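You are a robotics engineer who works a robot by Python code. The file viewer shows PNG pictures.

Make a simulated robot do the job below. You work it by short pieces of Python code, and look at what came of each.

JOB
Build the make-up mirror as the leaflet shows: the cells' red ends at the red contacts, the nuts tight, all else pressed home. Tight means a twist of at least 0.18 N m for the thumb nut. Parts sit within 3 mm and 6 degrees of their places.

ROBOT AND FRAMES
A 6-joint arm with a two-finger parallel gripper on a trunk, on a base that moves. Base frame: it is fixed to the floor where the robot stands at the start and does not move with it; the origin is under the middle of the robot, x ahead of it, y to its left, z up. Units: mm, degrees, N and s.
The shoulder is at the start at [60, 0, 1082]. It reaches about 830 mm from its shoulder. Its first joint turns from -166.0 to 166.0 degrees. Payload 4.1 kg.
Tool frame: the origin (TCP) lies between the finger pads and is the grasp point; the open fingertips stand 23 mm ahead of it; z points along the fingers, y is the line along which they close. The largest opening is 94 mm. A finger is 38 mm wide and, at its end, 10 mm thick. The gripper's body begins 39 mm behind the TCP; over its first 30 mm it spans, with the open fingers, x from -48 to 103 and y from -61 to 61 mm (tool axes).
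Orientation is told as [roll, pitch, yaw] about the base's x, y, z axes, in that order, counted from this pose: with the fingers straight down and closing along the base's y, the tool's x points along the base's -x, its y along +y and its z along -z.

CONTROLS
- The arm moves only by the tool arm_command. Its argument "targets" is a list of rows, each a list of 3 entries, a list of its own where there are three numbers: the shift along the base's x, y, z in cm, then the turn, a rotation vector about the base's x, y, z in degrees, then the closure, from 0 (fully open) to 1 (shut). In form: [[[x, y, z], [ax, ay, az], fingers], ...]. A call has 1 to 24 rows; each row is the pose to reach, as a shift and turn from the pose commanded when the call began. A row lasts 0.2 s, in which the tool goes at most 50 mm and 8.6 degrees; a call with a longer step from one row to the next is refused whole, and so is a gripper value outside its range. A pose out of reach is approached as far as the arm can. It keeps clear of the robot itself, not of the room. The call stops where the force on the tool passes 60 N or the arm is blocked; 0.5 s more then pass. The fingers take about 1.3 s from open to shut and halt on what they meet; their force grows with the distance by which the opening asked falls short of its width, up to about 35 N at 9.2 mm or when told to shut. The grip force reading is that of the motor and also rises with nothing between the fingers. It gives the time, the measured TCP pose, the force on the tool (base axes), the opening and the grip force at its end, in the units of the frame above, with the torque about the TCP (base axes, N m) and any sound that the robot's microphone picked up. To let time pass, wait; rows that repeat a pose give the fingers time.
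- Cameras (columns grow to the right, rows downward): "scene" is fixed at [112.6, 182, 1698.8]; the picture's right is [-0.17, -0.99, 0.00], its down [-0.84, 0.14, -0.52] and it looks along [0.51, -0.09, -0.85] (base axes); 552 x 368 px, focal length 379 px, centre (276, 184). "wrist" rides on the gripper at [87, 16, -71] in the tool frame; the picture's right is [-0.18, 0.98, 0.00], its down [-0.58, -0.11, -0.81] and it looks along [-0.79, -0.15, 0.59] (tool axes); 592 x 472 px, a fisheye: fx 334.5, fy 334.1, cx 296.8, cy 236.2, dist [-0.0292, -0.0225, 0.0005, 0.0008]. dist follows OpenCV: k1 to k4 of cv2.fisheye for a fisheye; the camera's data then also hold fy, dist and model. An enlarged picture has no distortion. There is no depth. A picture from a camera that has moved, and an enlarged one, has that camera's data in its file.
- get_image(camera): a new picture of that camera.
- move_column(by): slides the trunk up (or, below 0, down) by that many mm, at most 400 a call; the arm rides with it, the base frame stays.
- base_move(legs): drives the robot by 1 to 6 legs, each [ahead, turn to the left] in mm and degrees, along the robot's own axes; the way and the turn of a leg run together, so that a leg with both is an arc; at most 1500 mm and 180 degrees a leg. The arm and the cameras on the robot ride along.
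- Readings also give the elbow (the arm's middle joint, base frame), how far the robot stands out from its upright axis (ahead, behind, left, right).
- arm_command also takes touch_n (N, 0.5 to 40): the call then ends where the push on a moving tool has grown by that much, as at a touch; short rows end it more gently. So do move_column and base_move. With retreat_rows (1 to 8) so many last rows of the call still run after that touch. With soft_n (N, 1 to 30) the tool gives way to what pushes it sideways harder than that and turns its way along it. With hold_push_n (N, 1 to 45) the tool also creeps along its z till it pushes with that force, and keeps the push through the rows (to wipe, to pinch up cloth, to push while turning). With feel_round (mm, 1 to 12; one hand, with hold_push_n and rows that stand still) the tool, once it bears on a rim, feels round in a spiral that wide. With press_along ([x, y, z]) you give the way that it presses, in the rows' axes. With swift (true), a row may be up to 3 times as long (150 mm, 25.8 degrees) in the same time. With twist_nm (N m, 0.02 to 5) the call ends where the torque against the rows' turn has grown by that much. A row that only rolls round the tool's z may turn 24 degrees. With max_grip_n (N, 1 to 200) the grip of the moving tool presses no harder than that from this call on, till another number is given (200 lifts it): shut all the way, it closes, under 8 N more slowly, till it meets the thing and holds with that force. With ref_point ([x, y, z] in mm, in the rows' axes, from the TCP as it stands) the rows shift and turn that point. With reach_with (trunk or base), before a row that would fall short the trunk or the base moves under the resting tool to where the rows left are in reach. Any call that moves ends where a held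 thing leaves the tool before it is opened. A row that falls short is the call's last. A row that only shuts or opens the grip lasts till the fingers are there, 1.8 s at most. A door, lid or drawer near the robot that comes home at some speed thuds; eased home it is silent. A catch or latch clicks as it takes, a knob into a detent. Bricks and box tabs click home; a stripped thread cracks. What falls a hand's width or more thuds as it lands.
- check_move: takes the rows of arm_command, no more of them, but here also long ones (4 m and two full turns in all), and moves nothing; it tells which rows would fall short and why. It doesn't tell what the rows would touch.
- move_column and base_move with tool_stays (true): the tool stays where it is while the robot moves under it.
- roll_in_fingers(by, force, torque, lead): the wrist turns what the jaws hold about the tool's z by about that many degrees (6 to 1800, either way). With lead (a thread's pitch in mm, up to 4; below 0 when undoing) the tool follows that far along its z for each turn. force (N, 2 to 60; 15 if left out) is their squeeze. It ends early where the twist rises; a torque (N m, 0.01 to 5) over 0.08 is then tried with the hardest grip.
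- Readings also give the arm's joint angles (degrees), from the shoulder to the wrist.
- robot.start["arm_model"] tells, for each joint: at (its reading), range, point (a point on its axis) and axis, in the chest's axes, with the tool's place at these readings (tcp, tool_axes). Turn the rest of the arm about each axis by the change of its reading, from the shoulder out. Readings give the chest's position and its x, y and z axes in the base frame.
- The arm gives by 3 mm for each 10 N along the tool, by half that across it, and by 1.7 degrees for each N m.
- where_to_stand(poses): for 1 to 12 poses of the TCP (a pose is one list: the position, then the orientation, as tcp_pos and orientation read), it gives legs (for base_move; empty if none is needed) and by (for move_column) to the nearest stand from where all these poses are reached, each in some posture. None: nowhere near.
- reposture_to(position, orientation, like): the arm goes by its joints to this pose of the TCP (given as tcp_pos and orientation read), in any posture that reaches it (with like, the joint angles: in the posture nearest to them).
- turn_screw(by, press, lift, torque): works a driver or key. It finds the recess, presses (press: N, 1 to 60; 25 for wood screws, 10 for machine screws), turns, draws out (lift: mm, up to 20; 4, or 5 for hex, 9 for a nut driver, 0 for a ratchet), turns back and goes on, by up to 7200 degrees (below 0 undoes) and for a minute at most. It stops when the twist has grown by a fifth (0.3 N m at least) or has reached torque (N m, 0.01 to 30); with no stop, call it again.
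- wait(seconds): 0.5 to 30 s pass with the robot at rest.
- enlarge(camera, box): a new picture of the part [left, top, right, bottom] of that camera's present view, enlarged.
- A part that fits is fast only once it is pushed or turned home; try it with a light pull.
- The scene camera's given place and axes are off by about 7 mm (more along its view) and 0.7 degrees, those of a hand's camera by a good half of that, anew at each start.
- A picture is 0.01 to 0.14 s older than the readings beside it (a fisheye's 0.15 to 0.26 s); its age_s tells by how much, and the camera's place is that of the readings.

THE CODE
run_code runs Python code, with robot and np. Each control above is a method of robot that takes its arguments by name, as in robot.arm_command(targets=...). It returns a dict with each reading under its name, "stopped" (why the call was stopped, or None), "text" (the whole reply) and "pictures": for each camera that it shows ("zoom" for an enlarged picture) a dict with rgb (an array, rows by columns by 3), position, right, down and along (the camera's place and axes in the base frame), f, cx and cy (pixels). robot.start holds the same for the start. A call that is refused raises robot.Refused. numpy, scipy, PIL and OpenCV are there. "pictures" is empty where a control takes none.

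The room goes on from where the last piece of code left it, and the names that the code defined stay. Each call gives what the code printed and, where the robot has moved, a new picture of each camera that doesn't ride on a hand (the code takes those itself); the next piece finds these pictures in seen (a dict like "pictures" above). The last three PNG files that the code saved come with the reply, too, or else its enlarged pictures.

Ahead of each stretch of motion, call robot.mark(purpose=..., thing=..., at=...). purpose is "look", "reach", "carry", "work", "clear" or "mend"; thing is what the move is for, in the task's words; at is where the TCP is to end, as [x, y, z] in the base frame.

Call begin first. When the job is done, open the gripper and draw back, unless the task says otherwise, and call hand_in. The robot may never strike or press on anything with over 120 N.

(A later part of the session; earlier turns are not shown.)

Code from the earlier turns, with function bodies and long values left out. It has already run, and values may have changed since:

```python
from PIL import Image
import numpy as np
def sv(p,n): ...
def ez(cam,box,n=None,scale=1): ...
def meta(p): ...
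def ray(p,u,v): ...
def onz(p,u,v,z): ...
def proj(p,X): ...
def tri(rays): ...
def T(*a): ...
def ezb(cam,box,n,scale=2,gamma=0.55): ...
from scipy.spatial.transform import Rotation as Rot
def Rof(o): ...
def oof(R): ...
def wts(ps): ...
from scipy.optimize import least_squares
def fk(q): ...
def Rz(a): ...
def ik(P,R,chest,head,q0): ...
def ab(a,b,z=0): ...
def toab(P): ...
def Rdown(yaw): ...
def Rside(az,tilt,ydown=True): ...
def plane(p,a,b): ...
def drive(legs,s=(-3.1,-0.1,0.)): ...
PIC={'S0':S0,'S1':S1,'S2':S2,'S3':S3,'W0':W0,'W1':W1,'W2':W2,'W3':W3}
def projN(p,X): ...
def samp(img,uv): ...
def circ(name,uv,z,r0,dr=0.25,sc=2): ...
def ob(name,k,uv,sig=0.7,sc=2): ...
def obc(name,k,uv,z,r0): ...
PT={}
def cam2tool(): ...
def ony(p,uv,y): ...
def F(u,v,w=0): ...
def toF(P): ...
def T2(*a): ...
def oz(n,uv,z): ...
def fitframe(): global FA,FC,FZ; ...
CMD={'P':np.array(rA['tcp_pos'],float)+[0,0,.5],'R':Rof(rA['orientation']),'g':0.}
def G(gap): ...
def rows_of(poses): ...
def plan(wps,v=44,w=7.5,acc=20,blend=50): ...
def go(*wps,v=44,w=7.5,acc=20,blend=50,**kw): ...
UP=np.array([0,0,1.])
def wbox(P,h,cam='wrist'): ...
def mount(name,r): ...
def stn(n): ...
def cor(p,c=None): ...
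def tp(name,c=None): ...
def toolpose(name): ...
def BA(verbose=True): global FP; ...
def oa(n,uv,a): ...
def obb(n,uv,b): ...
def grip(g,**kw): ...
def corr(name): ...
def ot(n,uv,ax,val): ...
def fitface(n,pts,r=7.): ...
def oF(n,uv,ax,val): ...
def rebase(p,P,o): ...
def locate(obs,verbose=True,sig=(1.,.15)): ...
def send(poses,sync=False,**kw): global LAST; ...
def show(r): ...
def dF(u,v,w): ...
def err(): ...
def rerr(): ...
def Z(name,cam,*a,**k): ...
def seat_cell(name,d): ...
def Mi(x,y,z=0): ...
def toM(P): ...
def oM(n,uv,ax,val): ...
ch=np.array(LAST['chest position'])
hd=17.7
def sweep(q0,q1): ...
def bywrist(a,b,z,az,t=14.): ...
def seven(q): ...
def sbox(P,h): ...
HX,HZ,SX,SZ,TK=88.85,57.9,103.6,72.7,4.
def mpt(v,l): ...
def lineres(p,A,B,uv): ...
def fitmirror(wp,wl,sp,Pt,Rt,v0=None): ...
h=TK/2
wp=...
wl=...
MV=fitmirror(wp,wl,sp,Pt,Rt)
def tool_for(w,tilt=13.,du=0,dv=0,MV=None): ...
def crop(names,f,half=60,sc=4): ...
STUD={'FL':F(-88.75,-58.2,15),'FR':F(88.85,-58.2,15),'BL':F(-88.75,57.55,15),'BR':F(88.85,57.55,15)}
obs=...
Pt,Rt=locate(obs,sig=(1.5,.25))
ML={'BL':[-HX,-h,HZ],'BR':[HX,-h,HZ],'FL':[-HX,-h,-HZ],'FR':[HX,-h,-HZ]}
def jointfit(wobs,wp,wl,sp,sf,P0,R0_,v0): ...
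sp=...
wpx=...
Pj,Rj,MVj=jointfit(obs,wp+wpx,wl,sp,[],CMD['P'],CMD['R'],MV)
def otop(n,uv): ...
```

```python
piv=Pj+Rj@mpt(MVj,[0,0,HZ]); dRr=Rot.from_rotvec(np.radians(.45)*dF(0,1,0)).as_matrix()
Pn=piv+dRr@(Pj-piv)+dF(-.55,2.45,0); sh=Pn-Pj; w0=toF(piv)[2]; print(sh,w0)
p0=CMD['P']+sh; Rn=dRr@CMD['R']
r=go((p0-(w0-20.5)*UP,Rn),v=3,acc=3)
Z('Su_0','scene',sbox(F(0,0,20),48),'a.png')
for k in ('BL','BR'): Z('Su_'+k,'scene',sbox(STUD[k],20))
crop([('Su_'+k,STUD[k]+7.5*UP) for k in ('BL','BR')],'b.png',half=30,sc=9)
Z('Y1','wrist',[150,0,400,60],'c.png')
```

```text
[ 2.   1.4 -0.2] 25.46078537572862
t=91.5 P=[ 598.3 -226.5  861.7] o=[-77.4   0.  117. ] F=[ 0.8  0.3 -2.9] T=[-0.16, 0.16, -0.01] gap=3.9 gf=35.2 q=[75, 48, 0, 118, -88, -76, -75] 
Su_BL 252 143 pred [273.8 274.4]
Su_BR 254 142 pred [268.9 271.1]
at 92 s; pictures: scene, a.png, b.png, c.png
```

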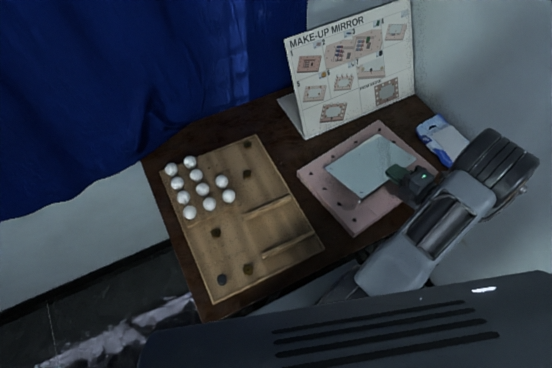

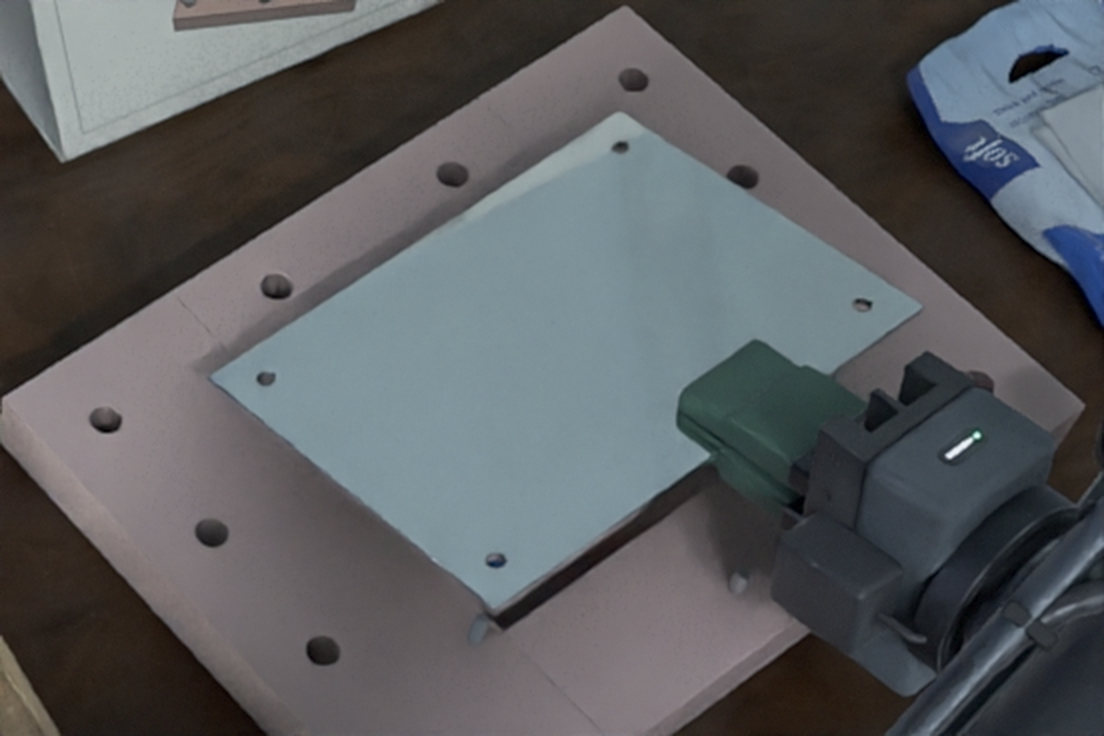

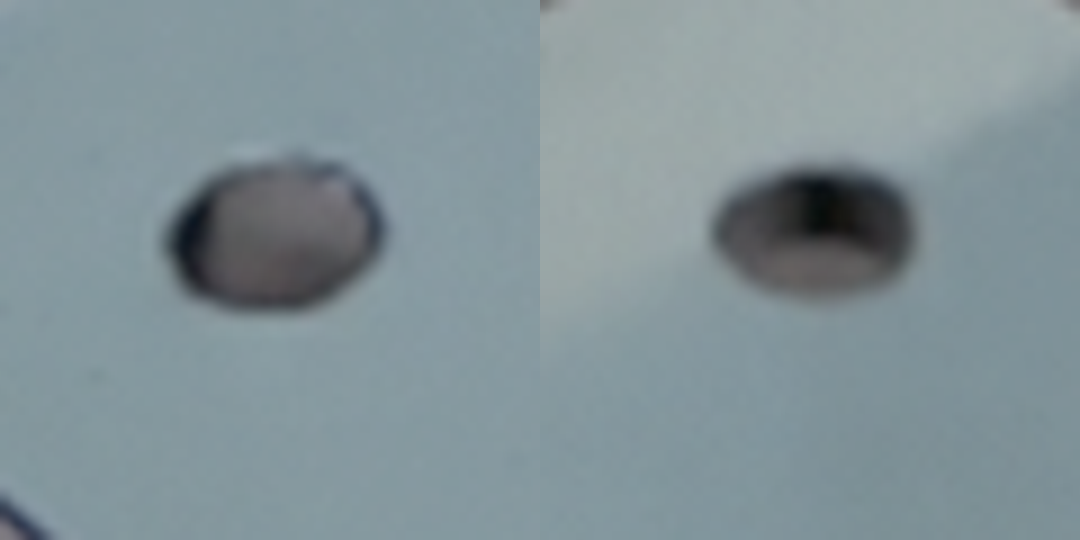

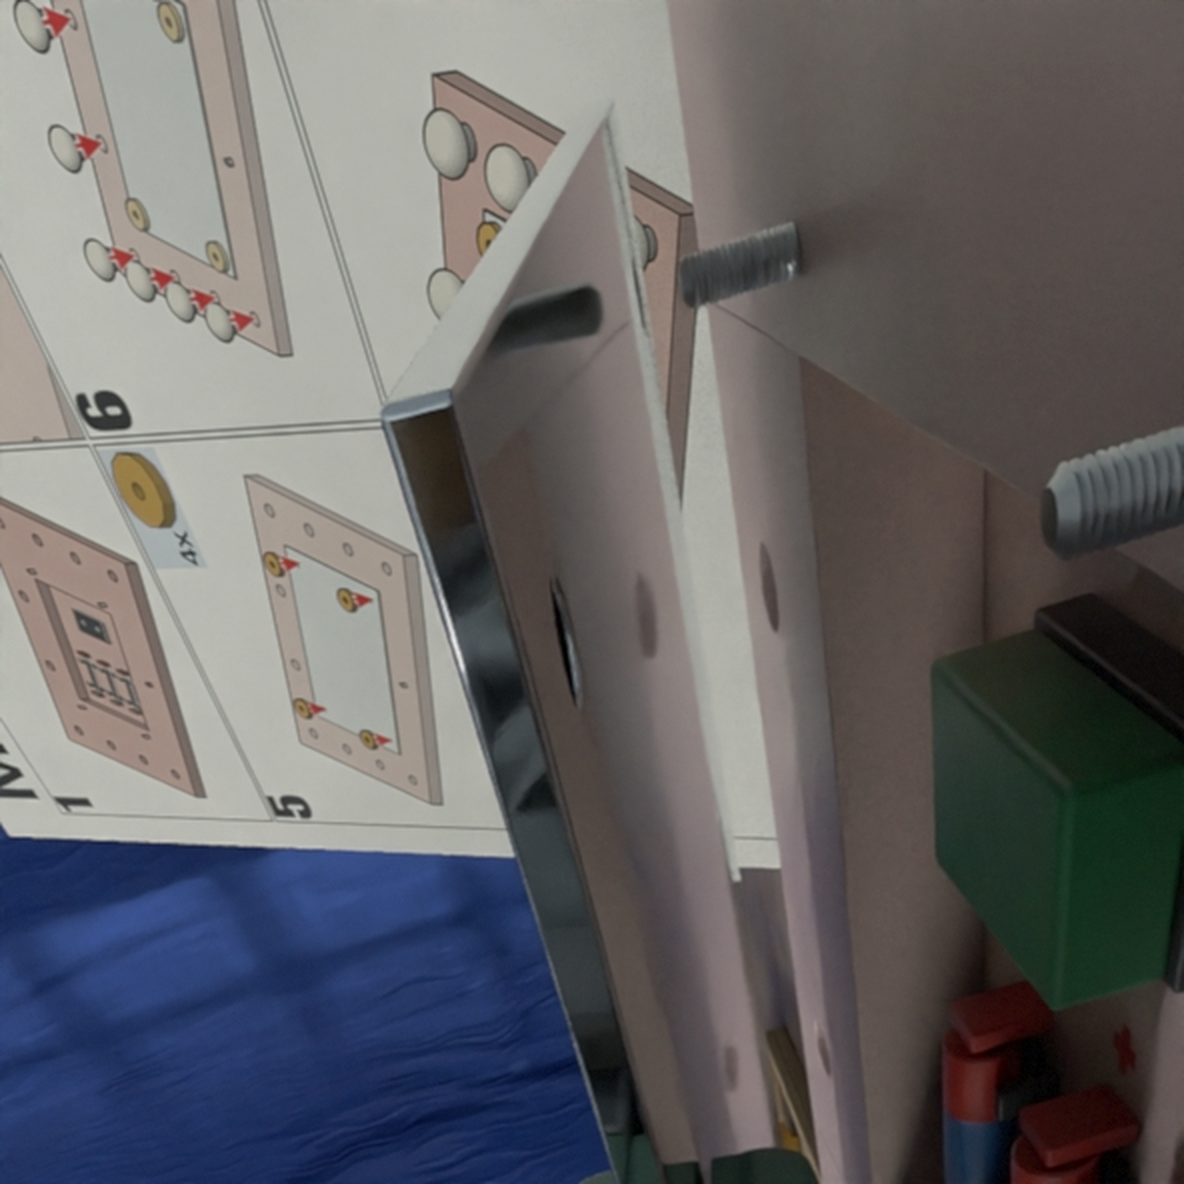

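```python
r=go((CMD['P']-12.8*UP,None),v=1.6,acc=3,touch_n=2.5); print(toF(CMD['P']))
Z('St_0','scene',sbox(F(0,0,20),48),'a.png')
for k in ('BL','BR'): Z('St_'+k,'scene',sbox(STUD[k],20))
crop([('St_'+k,STUD[k]) for k in ('BL','BR')],'b.png',half=30,sc=9)
Z('Z1','wrist',[150,0,400,60],'c.png')
```

```text
t=94.0 P=[ 598.6 -227.4  849.6] o=[-77.2   0.  117. ] F=[ 0.5  0.3 -1.1] T=[-0.2, 0.25, -0.02] gap=3.9 gf=35.0 q=[75, 50, 0, 117, -88, -76, -76] ["stopped in row 9: the force on the tool changed by as much as was asked; the commanded pose now lies on the row's line, as far along as the tool got"]
[ 23.9 -69.4  39.2]
St_BL 249 157 pred [271.8 272.2]
St_BR 248 157 pred [273.3 268.1]
at 94 s; pictures: scene, a.png, b.png, c.png
```

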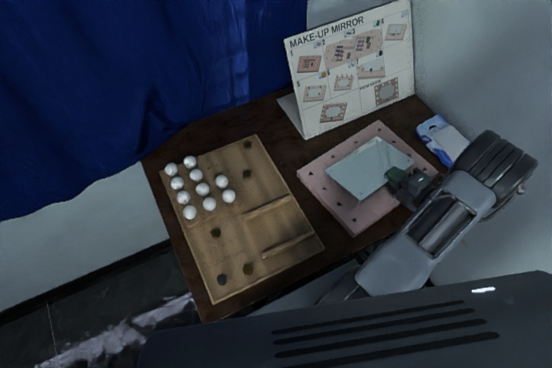

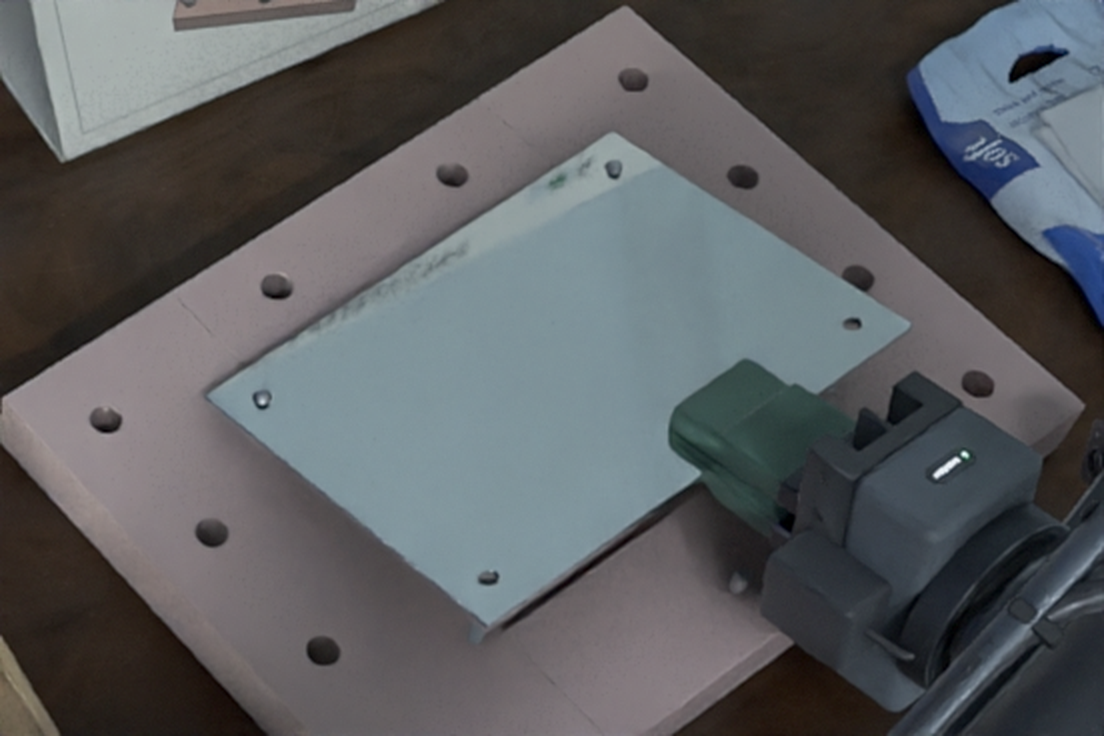

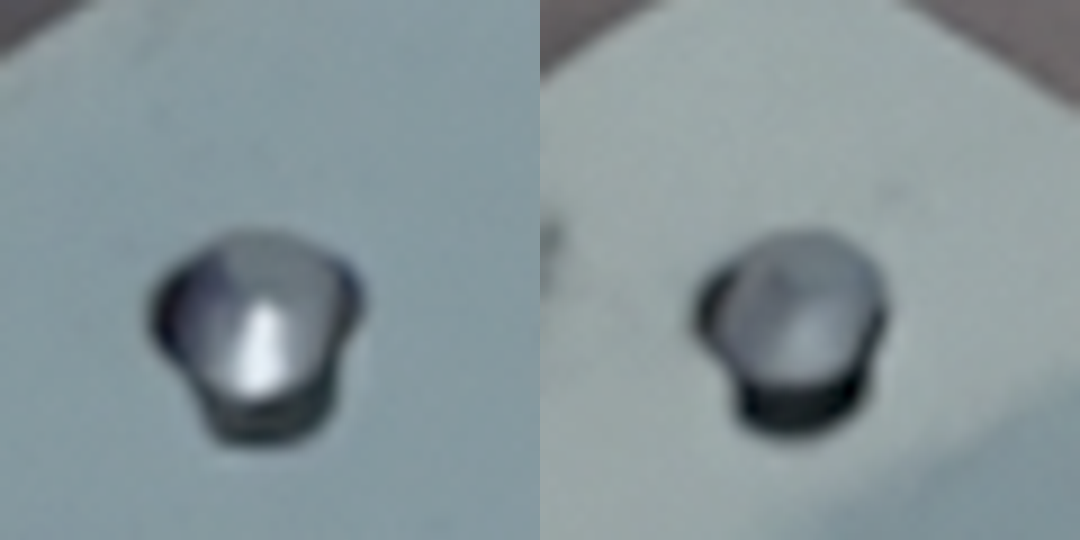

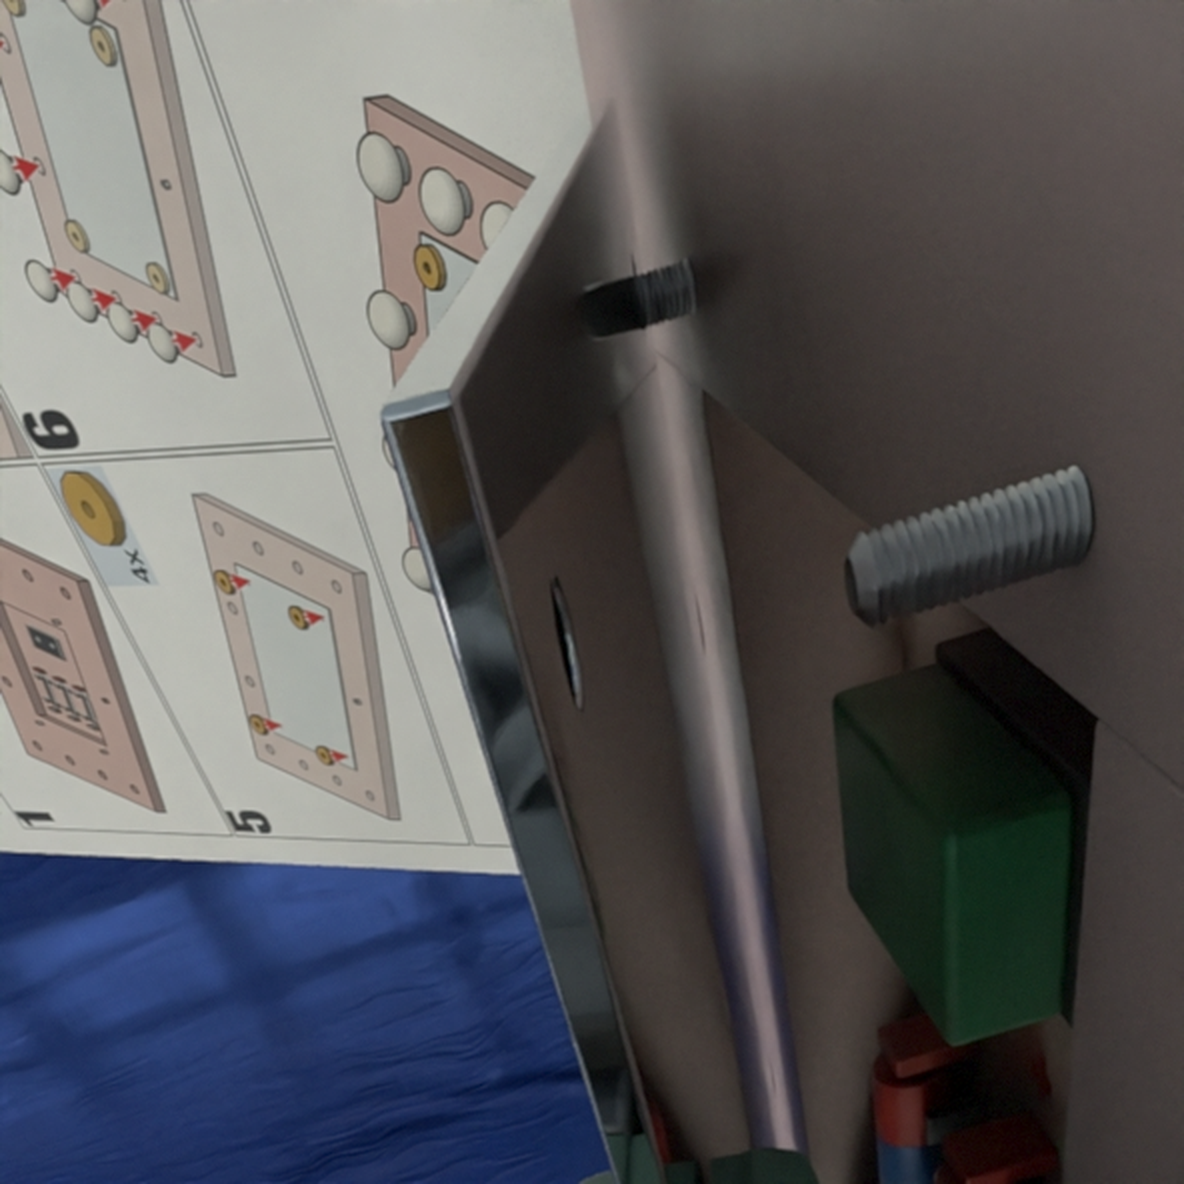

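```python
p0=CMD['P']+1.0*UP; R_=CMD['R']
r=send([(p0,R_,1.),(p0,R_,G(14)),(p0,R_,G(45))])
Z('Ss_0','scene',sbox(F(0,0,20),48),'a.png')
Z('a_1','wrist',[220,0,470,120],'b.png'); Z('a_2','wrist',[230,60,480,290],'c.png')
```

```text
t=95.5 P=[ 598.7 -227.   850.9] o=[-77.6   0.  117. ] F=[ 1.2  0.1 -1.9] T=[0.04, 0.0, 0.01] gap=44.9 gf=0.8 q=[75, 50, 0, 116, -88, -77, -76] ['mean force: [0.23, 0.31, -1.58]']
at 96 s; pictures: scene, a.png, b.png, c.png
```

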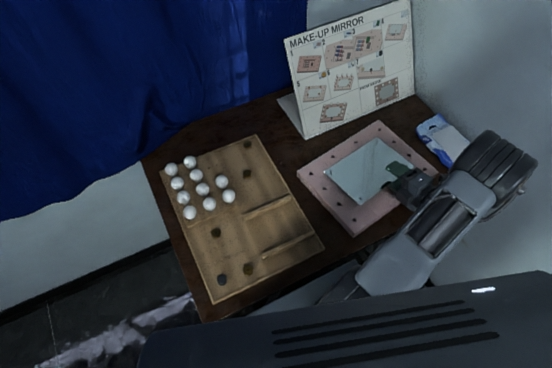

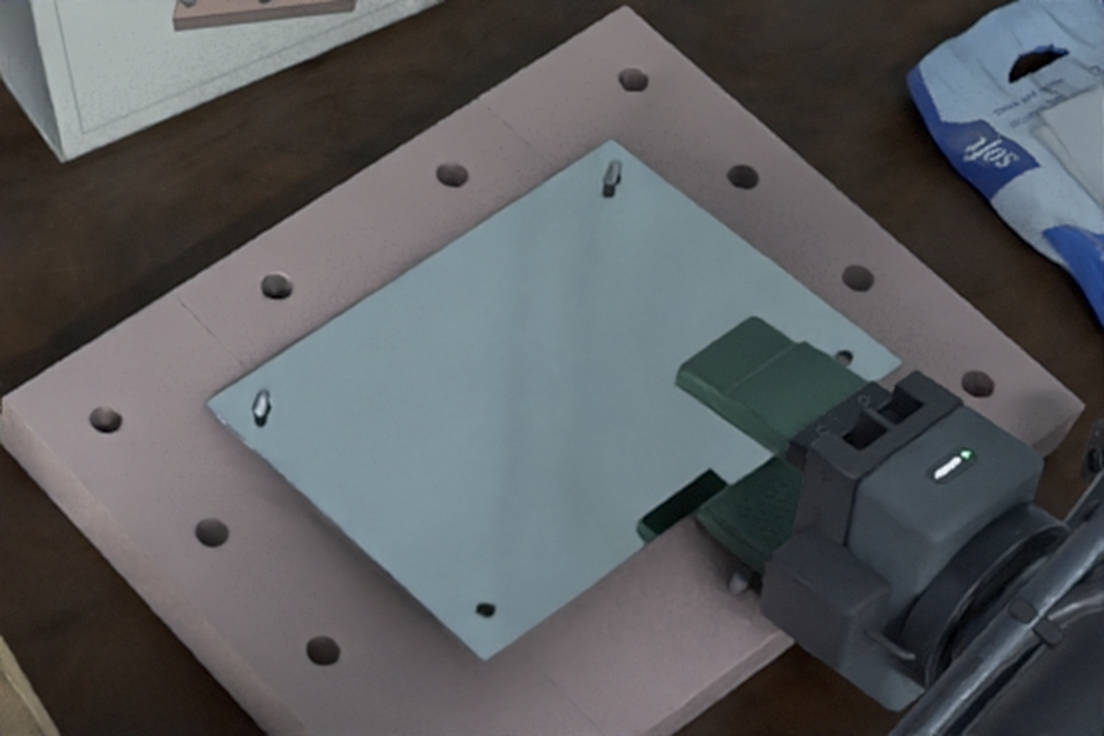

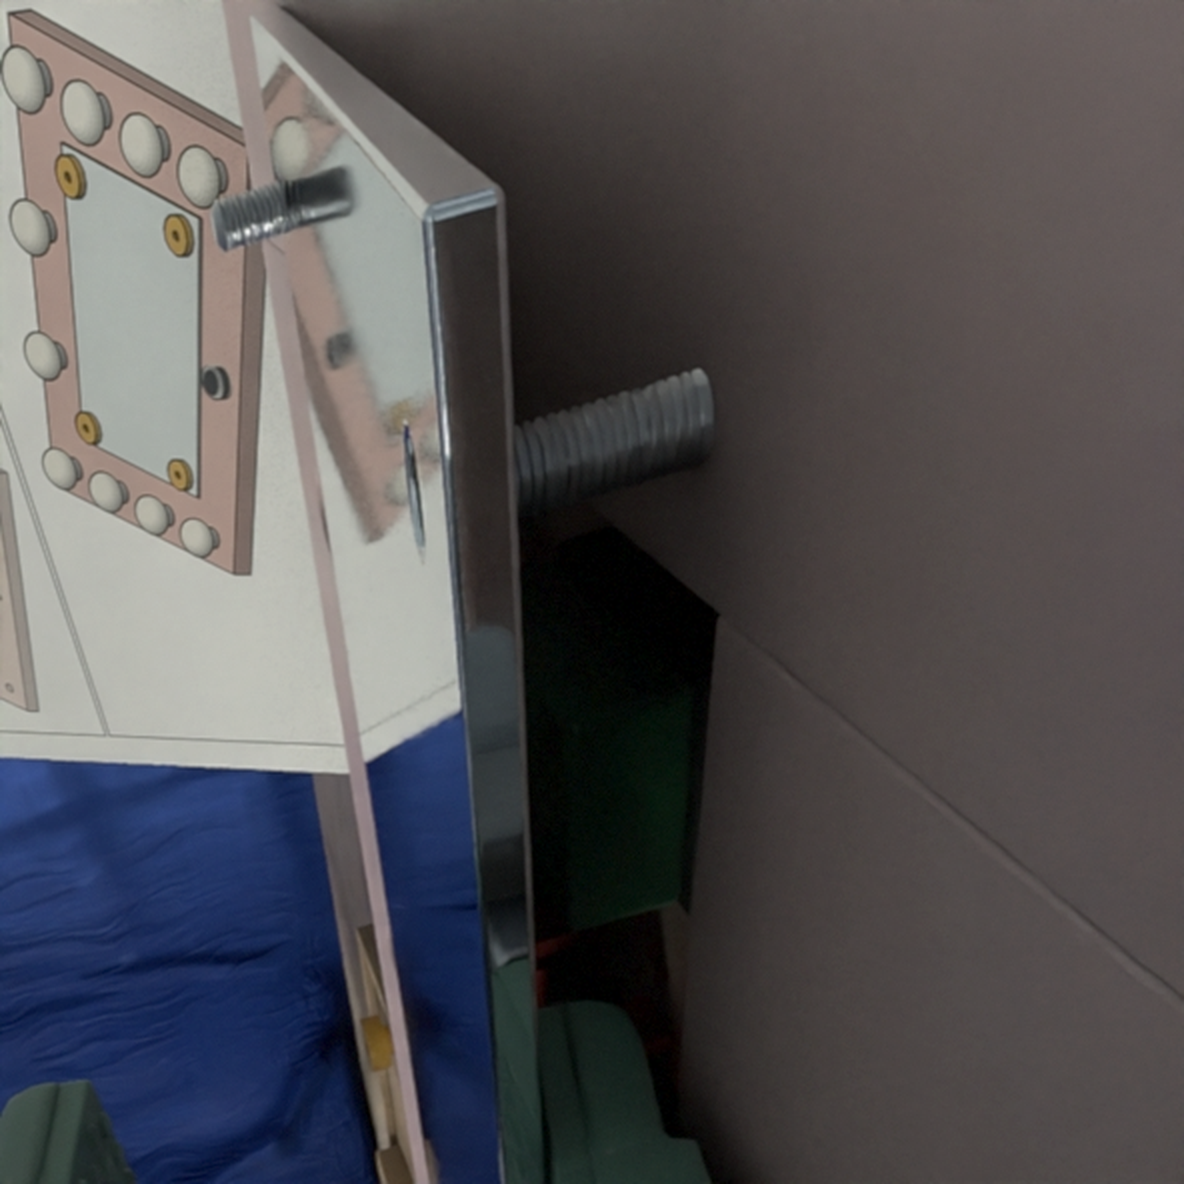

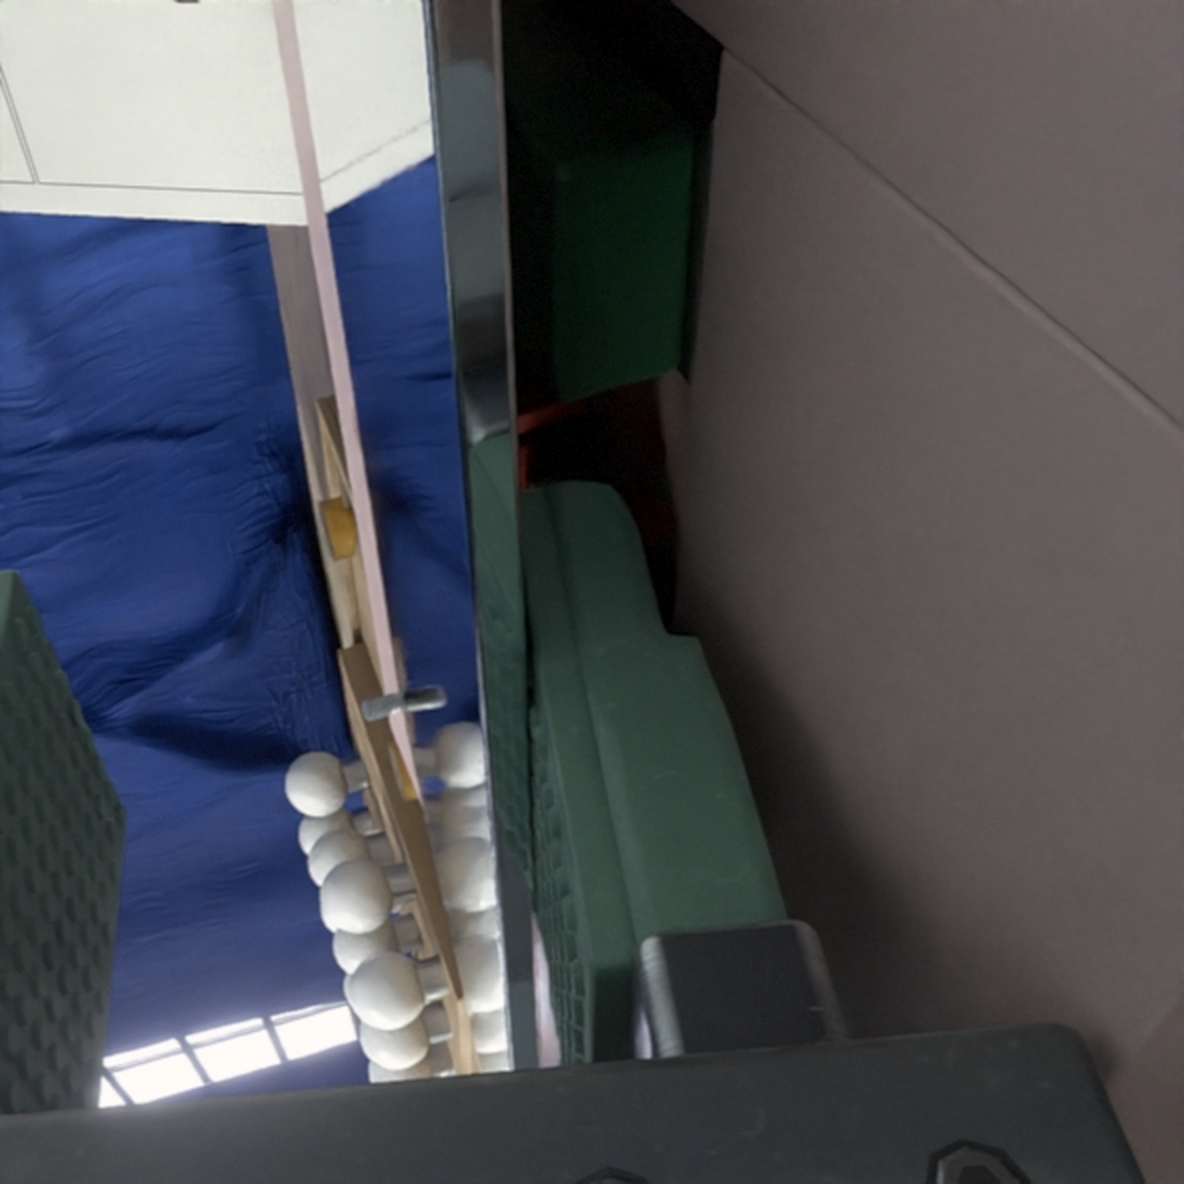

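```python
p0=CMD['P'].copy()
robot.mark(purpose="clear",thing="mirror",at=(p0+dF(2,-32,1)).tolist())
r=go((p0+dF(0,-15,0),None),(p0+dF(2,-22,.3),None),(p0+dF(2,-31,1),None),v=2.6,acc=3,blend=2,touch_n=6)
Z('Sr_0','scene',sbox(F(0,0,20),48),'a.png')
Z('b_1','wrist',[220,0,470,120],'b.png')
```

```text
t=98.5 P=[ 571.6 -243.7  851.1] o=[-77.6   0.  117. ] F=[-0.6  0.3 -0.5] T=[0.01, 0.0, -0.01] gap=44.8 gf=0.1 q=[80, 50, 0, 117, -92, -78, -76]
at 99 s; pictures: scene, a.png, b.png
```

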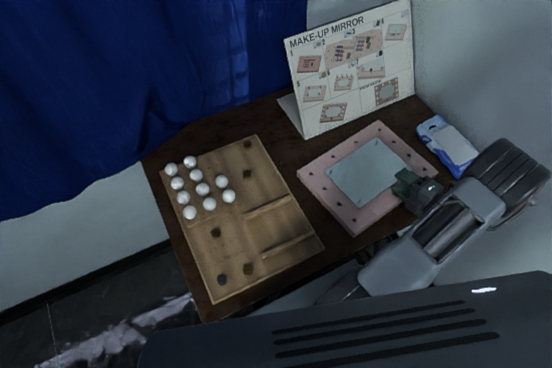

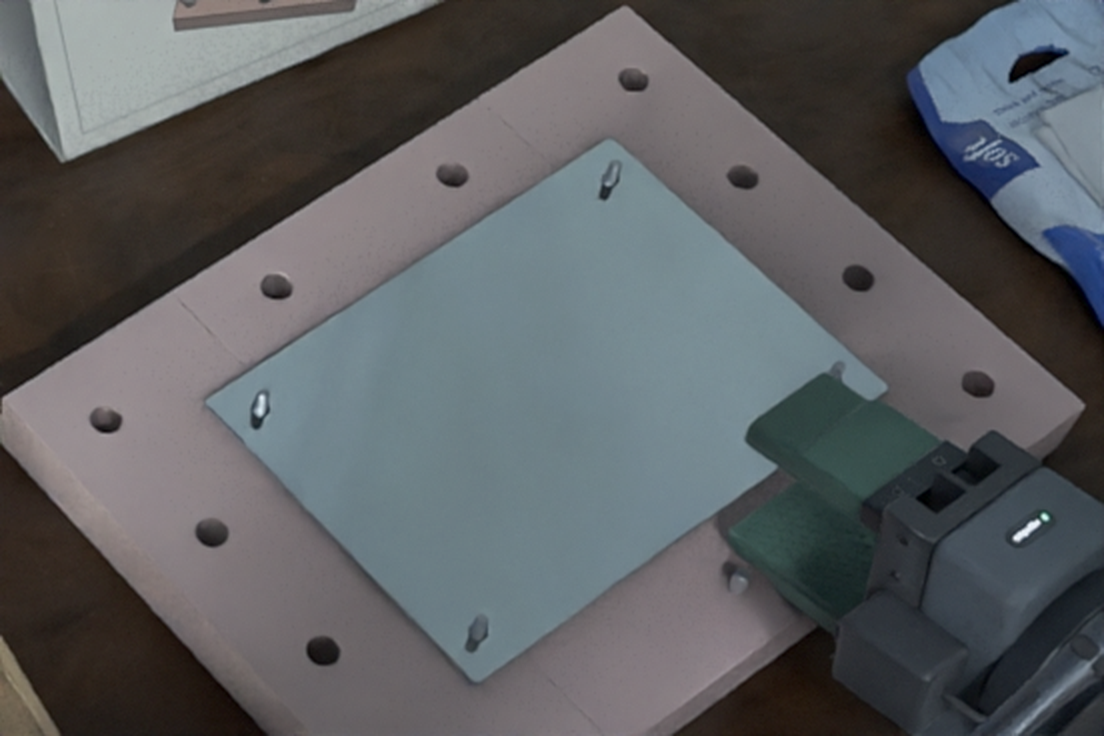

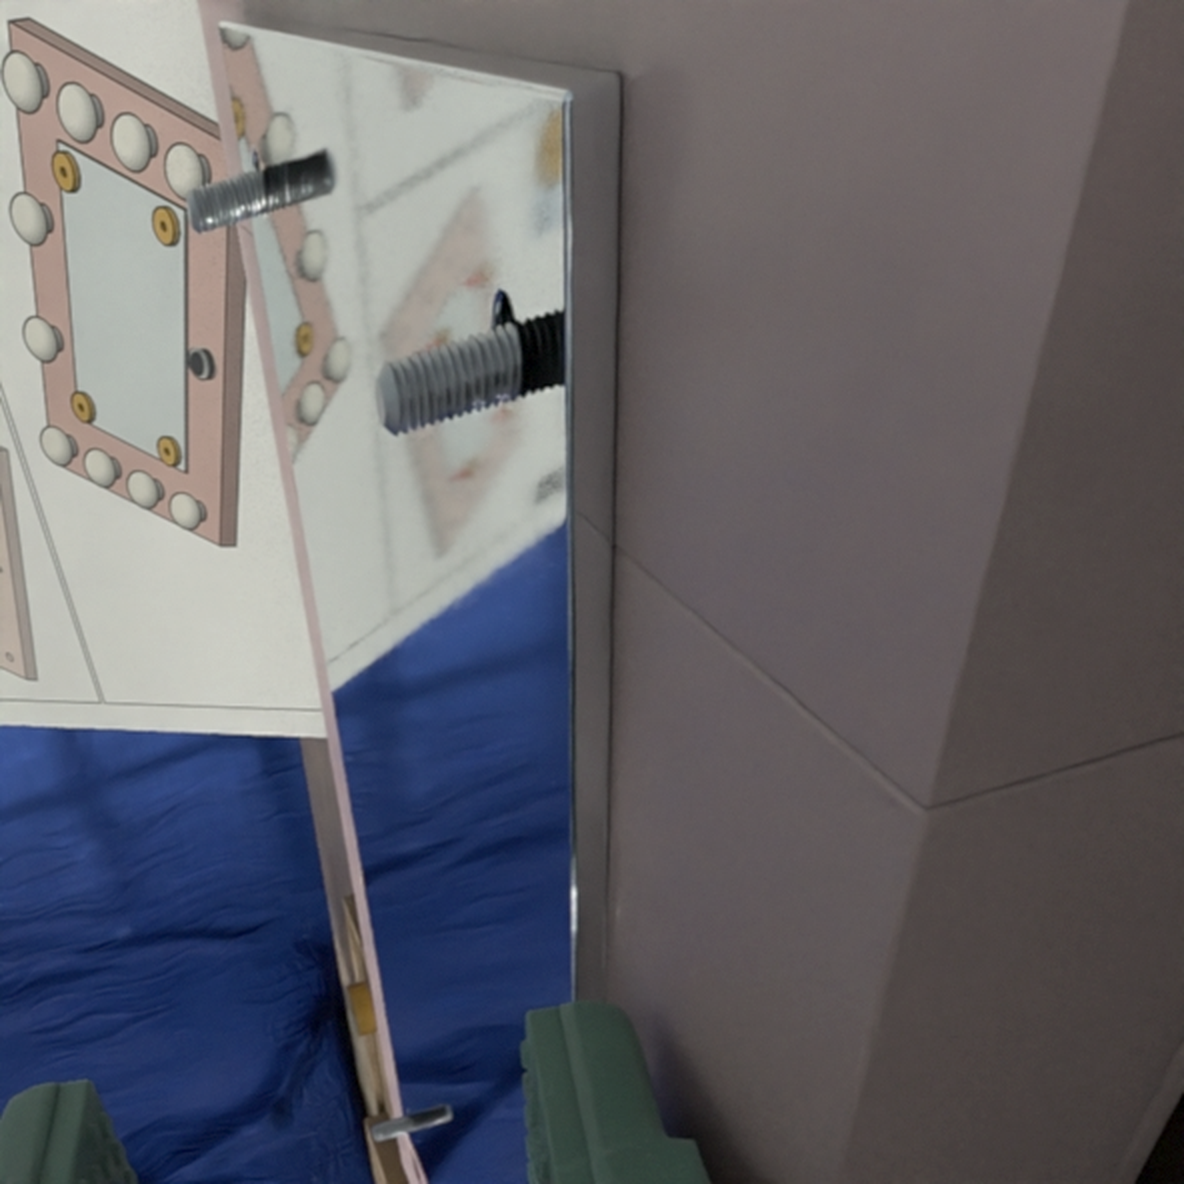

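```python
Z('Sn_3','scene',sbox(PT['n3'],20),'a.png'); 
n4=oz('S2',(857,75),798.3); Z('Sn_4','scene',sbox(n4,20),'b.png'); Z('Sn_2','scene',sbox(PT['n2'],20),'c.png'); Z('Sn_1','scene',sbox(PT['n1'],20))
NUT={}
for k,X in {'1':PT['n1'],'2':PT['n2'],'3':PT['n3'],'4':n4}.items():
    p=cor(PIC['Sn_'+k]); c,rr=circ('Sn_'+k,projN(p,X)*2,798.5,2.7); NUT[k]=onz(p,*c,798.5); print(k,toab(NUT[k]),toab(X),round(rr,2))
up=CMD['P']+dF(0,0,115); q0,e=ik(up,CMD['R'],ch,hd,np.array([80,50,117,-92,-78,-76.])); print(q0,e)
E=ab(520,-60,940); q1,e=ik(E,Rdown(31.9),ch,hd,np.array([0,10,130,0,40,0.])); print(q1,e); sweep(q0,q1)
```

```text
1 [465.7  61.8 798.5] [465.7  62.4 798.7] 2.79
2 [593.4  94.4 798.5] [593.4  94.9 798.7] 2.76
3 [723.9 -55.1 798.5] [724.2 -54.6 798.1] 2.84
4 [ 818.5 -100.   798.5] [818.9 -99.4 798.3] 2.78
[ 79.8  30.  122.1 -95.1 -78.5 -61.3] 1.9019250090698155e-13
[  0.5  -0.1 138.7  -0.   41.4 -14.6] 1.4358490239041638e-12
   0.0 [ 474.  -401.5  966.6] minz 909.0 a 388.0 511.0 b -520.0 -364.0
   0.12 [ 530.1 -401.4  963.1] minz 904.0 a 428.0 570.0 b -506.0 -352.0
   0.25 [ 573.6 -389.2  960.9] minz 901.0 a 455.0 620.0 b -485.0 -326.0
   0.38 [ 603.  -363.6  957.9] minz 898.0 a 472.0 653.0 b -449.0 -288.0
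   0.5 [ 617.5 -324.1  952.8] minz 895.0 a 478.0 669.0 b -396.0 -241.0
   0.62 [ 616.6 -271.4  945.8] minz 892.0 a 475.0 667.0 b -329.0 -186.0
   0.75 [ 600.  -207.1  938.9] minz 892.0 a 462.0 646.0 b -267.0 -127.0
   0.88 [ 567.6 -134.8  935.5] minz 900.0 a 440.0 612.0 b -195.0 -64.0
   1.0 [520. -60. 940.] minz 917.0 a 411.0 579.0 b -119.0 -1.0
at 99 s; pictures: a.png, b.png, c.png
```

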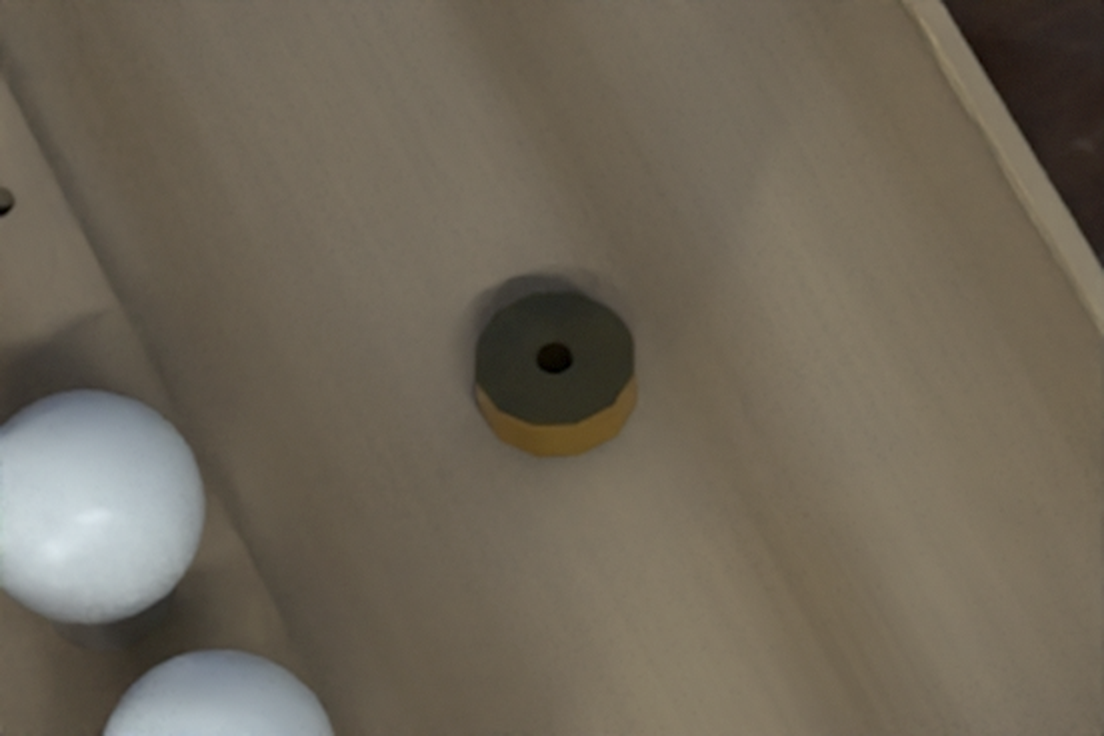

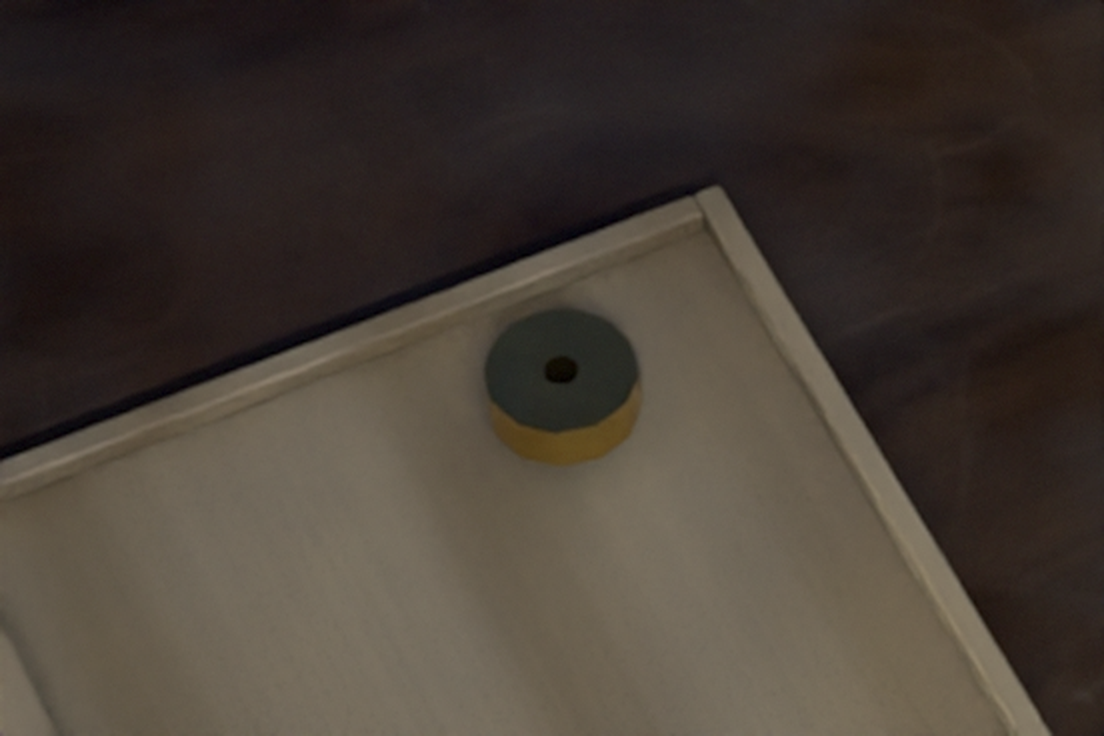

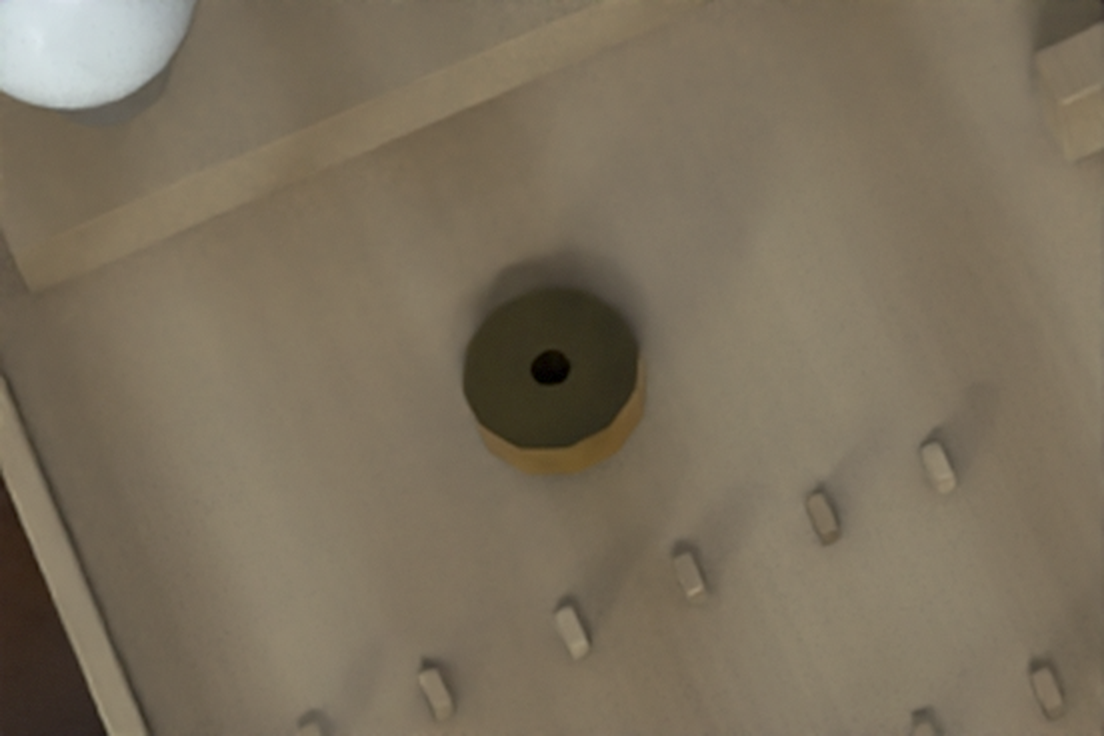

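```python
up=CMD['P']+dF(0,0,95); q0,e=ik(up,CMD['R'],ch,hd,q0)
E=NUT['2']+120*UP; RE=Rdown(1.9); q1,e=ik(E,RE,ch,hd,np.array([-20,10,130,0,40,30.])); print(q1,e); sweep(q0,q1)
ZN=786.4+3.2+23
robot.mark(purpose="reach",thing="first thumb nut",at=[*NUT['2'][:2],ZN])
r=go((up,None,G(38)),v=35,acc=16)
r=robot.reposture_to(position=E.tolist(),orientation=oof(RE).tolist(),like=seven(q1)); LAST=r; show(r); CMD.update(P=E.copy(),R=RE)
r=go((np.r_[NUT['2'][:2],ZN+17],None),v=35,acc=16)
Z('c_0','wrist',[215,80,385,250],'a.png')
Z('Sq_0','scene',sbox(F(0,0,10),48),'b.png')
```

```text
[-22.8  18.8 118.2  -0.   43.   38.6] 2.0780824666549265e-13
   0.0 [ 474.  -401.5  946.6] minz 889.0 a 388.0 511.0 b -520.0 -364.0
   0.12 [ 551.  -396.7  936.4] minz 875.0 a 451.0 592.0 b -506.0 -347.0
   0.25 [ 618.  -372.9  929.9] minz 869.0 a 500.0 665.0 b -470.0 -310.0
   0.38 [ 670.8 -329.2  925. ] minz 866.0 a 537.0 720.0 b -412.0 -256.0
   0.5 [ 705.1 -266.3  919.8] minz 866.0 a 562.0 752.0 b -328.0 -190.0
   0.62 [ 717.  -186.8  914.3] minz 868.0 a 572.0 758.0 b -247.0 -115.0
   0.75 [703.3 -95.2 909.9] minz 873.0 a 566.0 735.0 b -153.0 -34.0
   0.88 [662.    1.6 909.9] minz 881.0 a 539.0 696.0 b -55.0 59.0
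   1.0 [593.4  94.4 918.5] minz 895.0 a 493.0 652.0 b 35.0 157.0
t=100.0 P=[ 570.7 -242.8  948.5] o=[-77.5  -0.1 116.9] F=[ 0.  -0.1  0.6] T=[0.02, -0.01, -0.01] gap=37.7 gf=0.0 q=[80, 33, 0, 122, -95, -78, -64] 
t=103.8 P=[538.1 267.  918.9] o=[-0.1 -0.1  1.9] F=[-0.1 -0.6  0.1] T=[0.0, -0.04, -0.01] gap=37.7 gf=0.0 q=[-23, 19, 0, 118, 0, 43, 39] 
t=105.1 P=[538.6 266.3 829.8] o=[ 0.1 -0.1  2.1] F=[ 0.1  0.7 -0.1] T=[0.0, 0.04, 0.0] gap=37.7 gf=0.1 q=[-23, 31, 0, 119, 0, 29, 39]
at 105 s; pictures: scene, a.png, b.png
```

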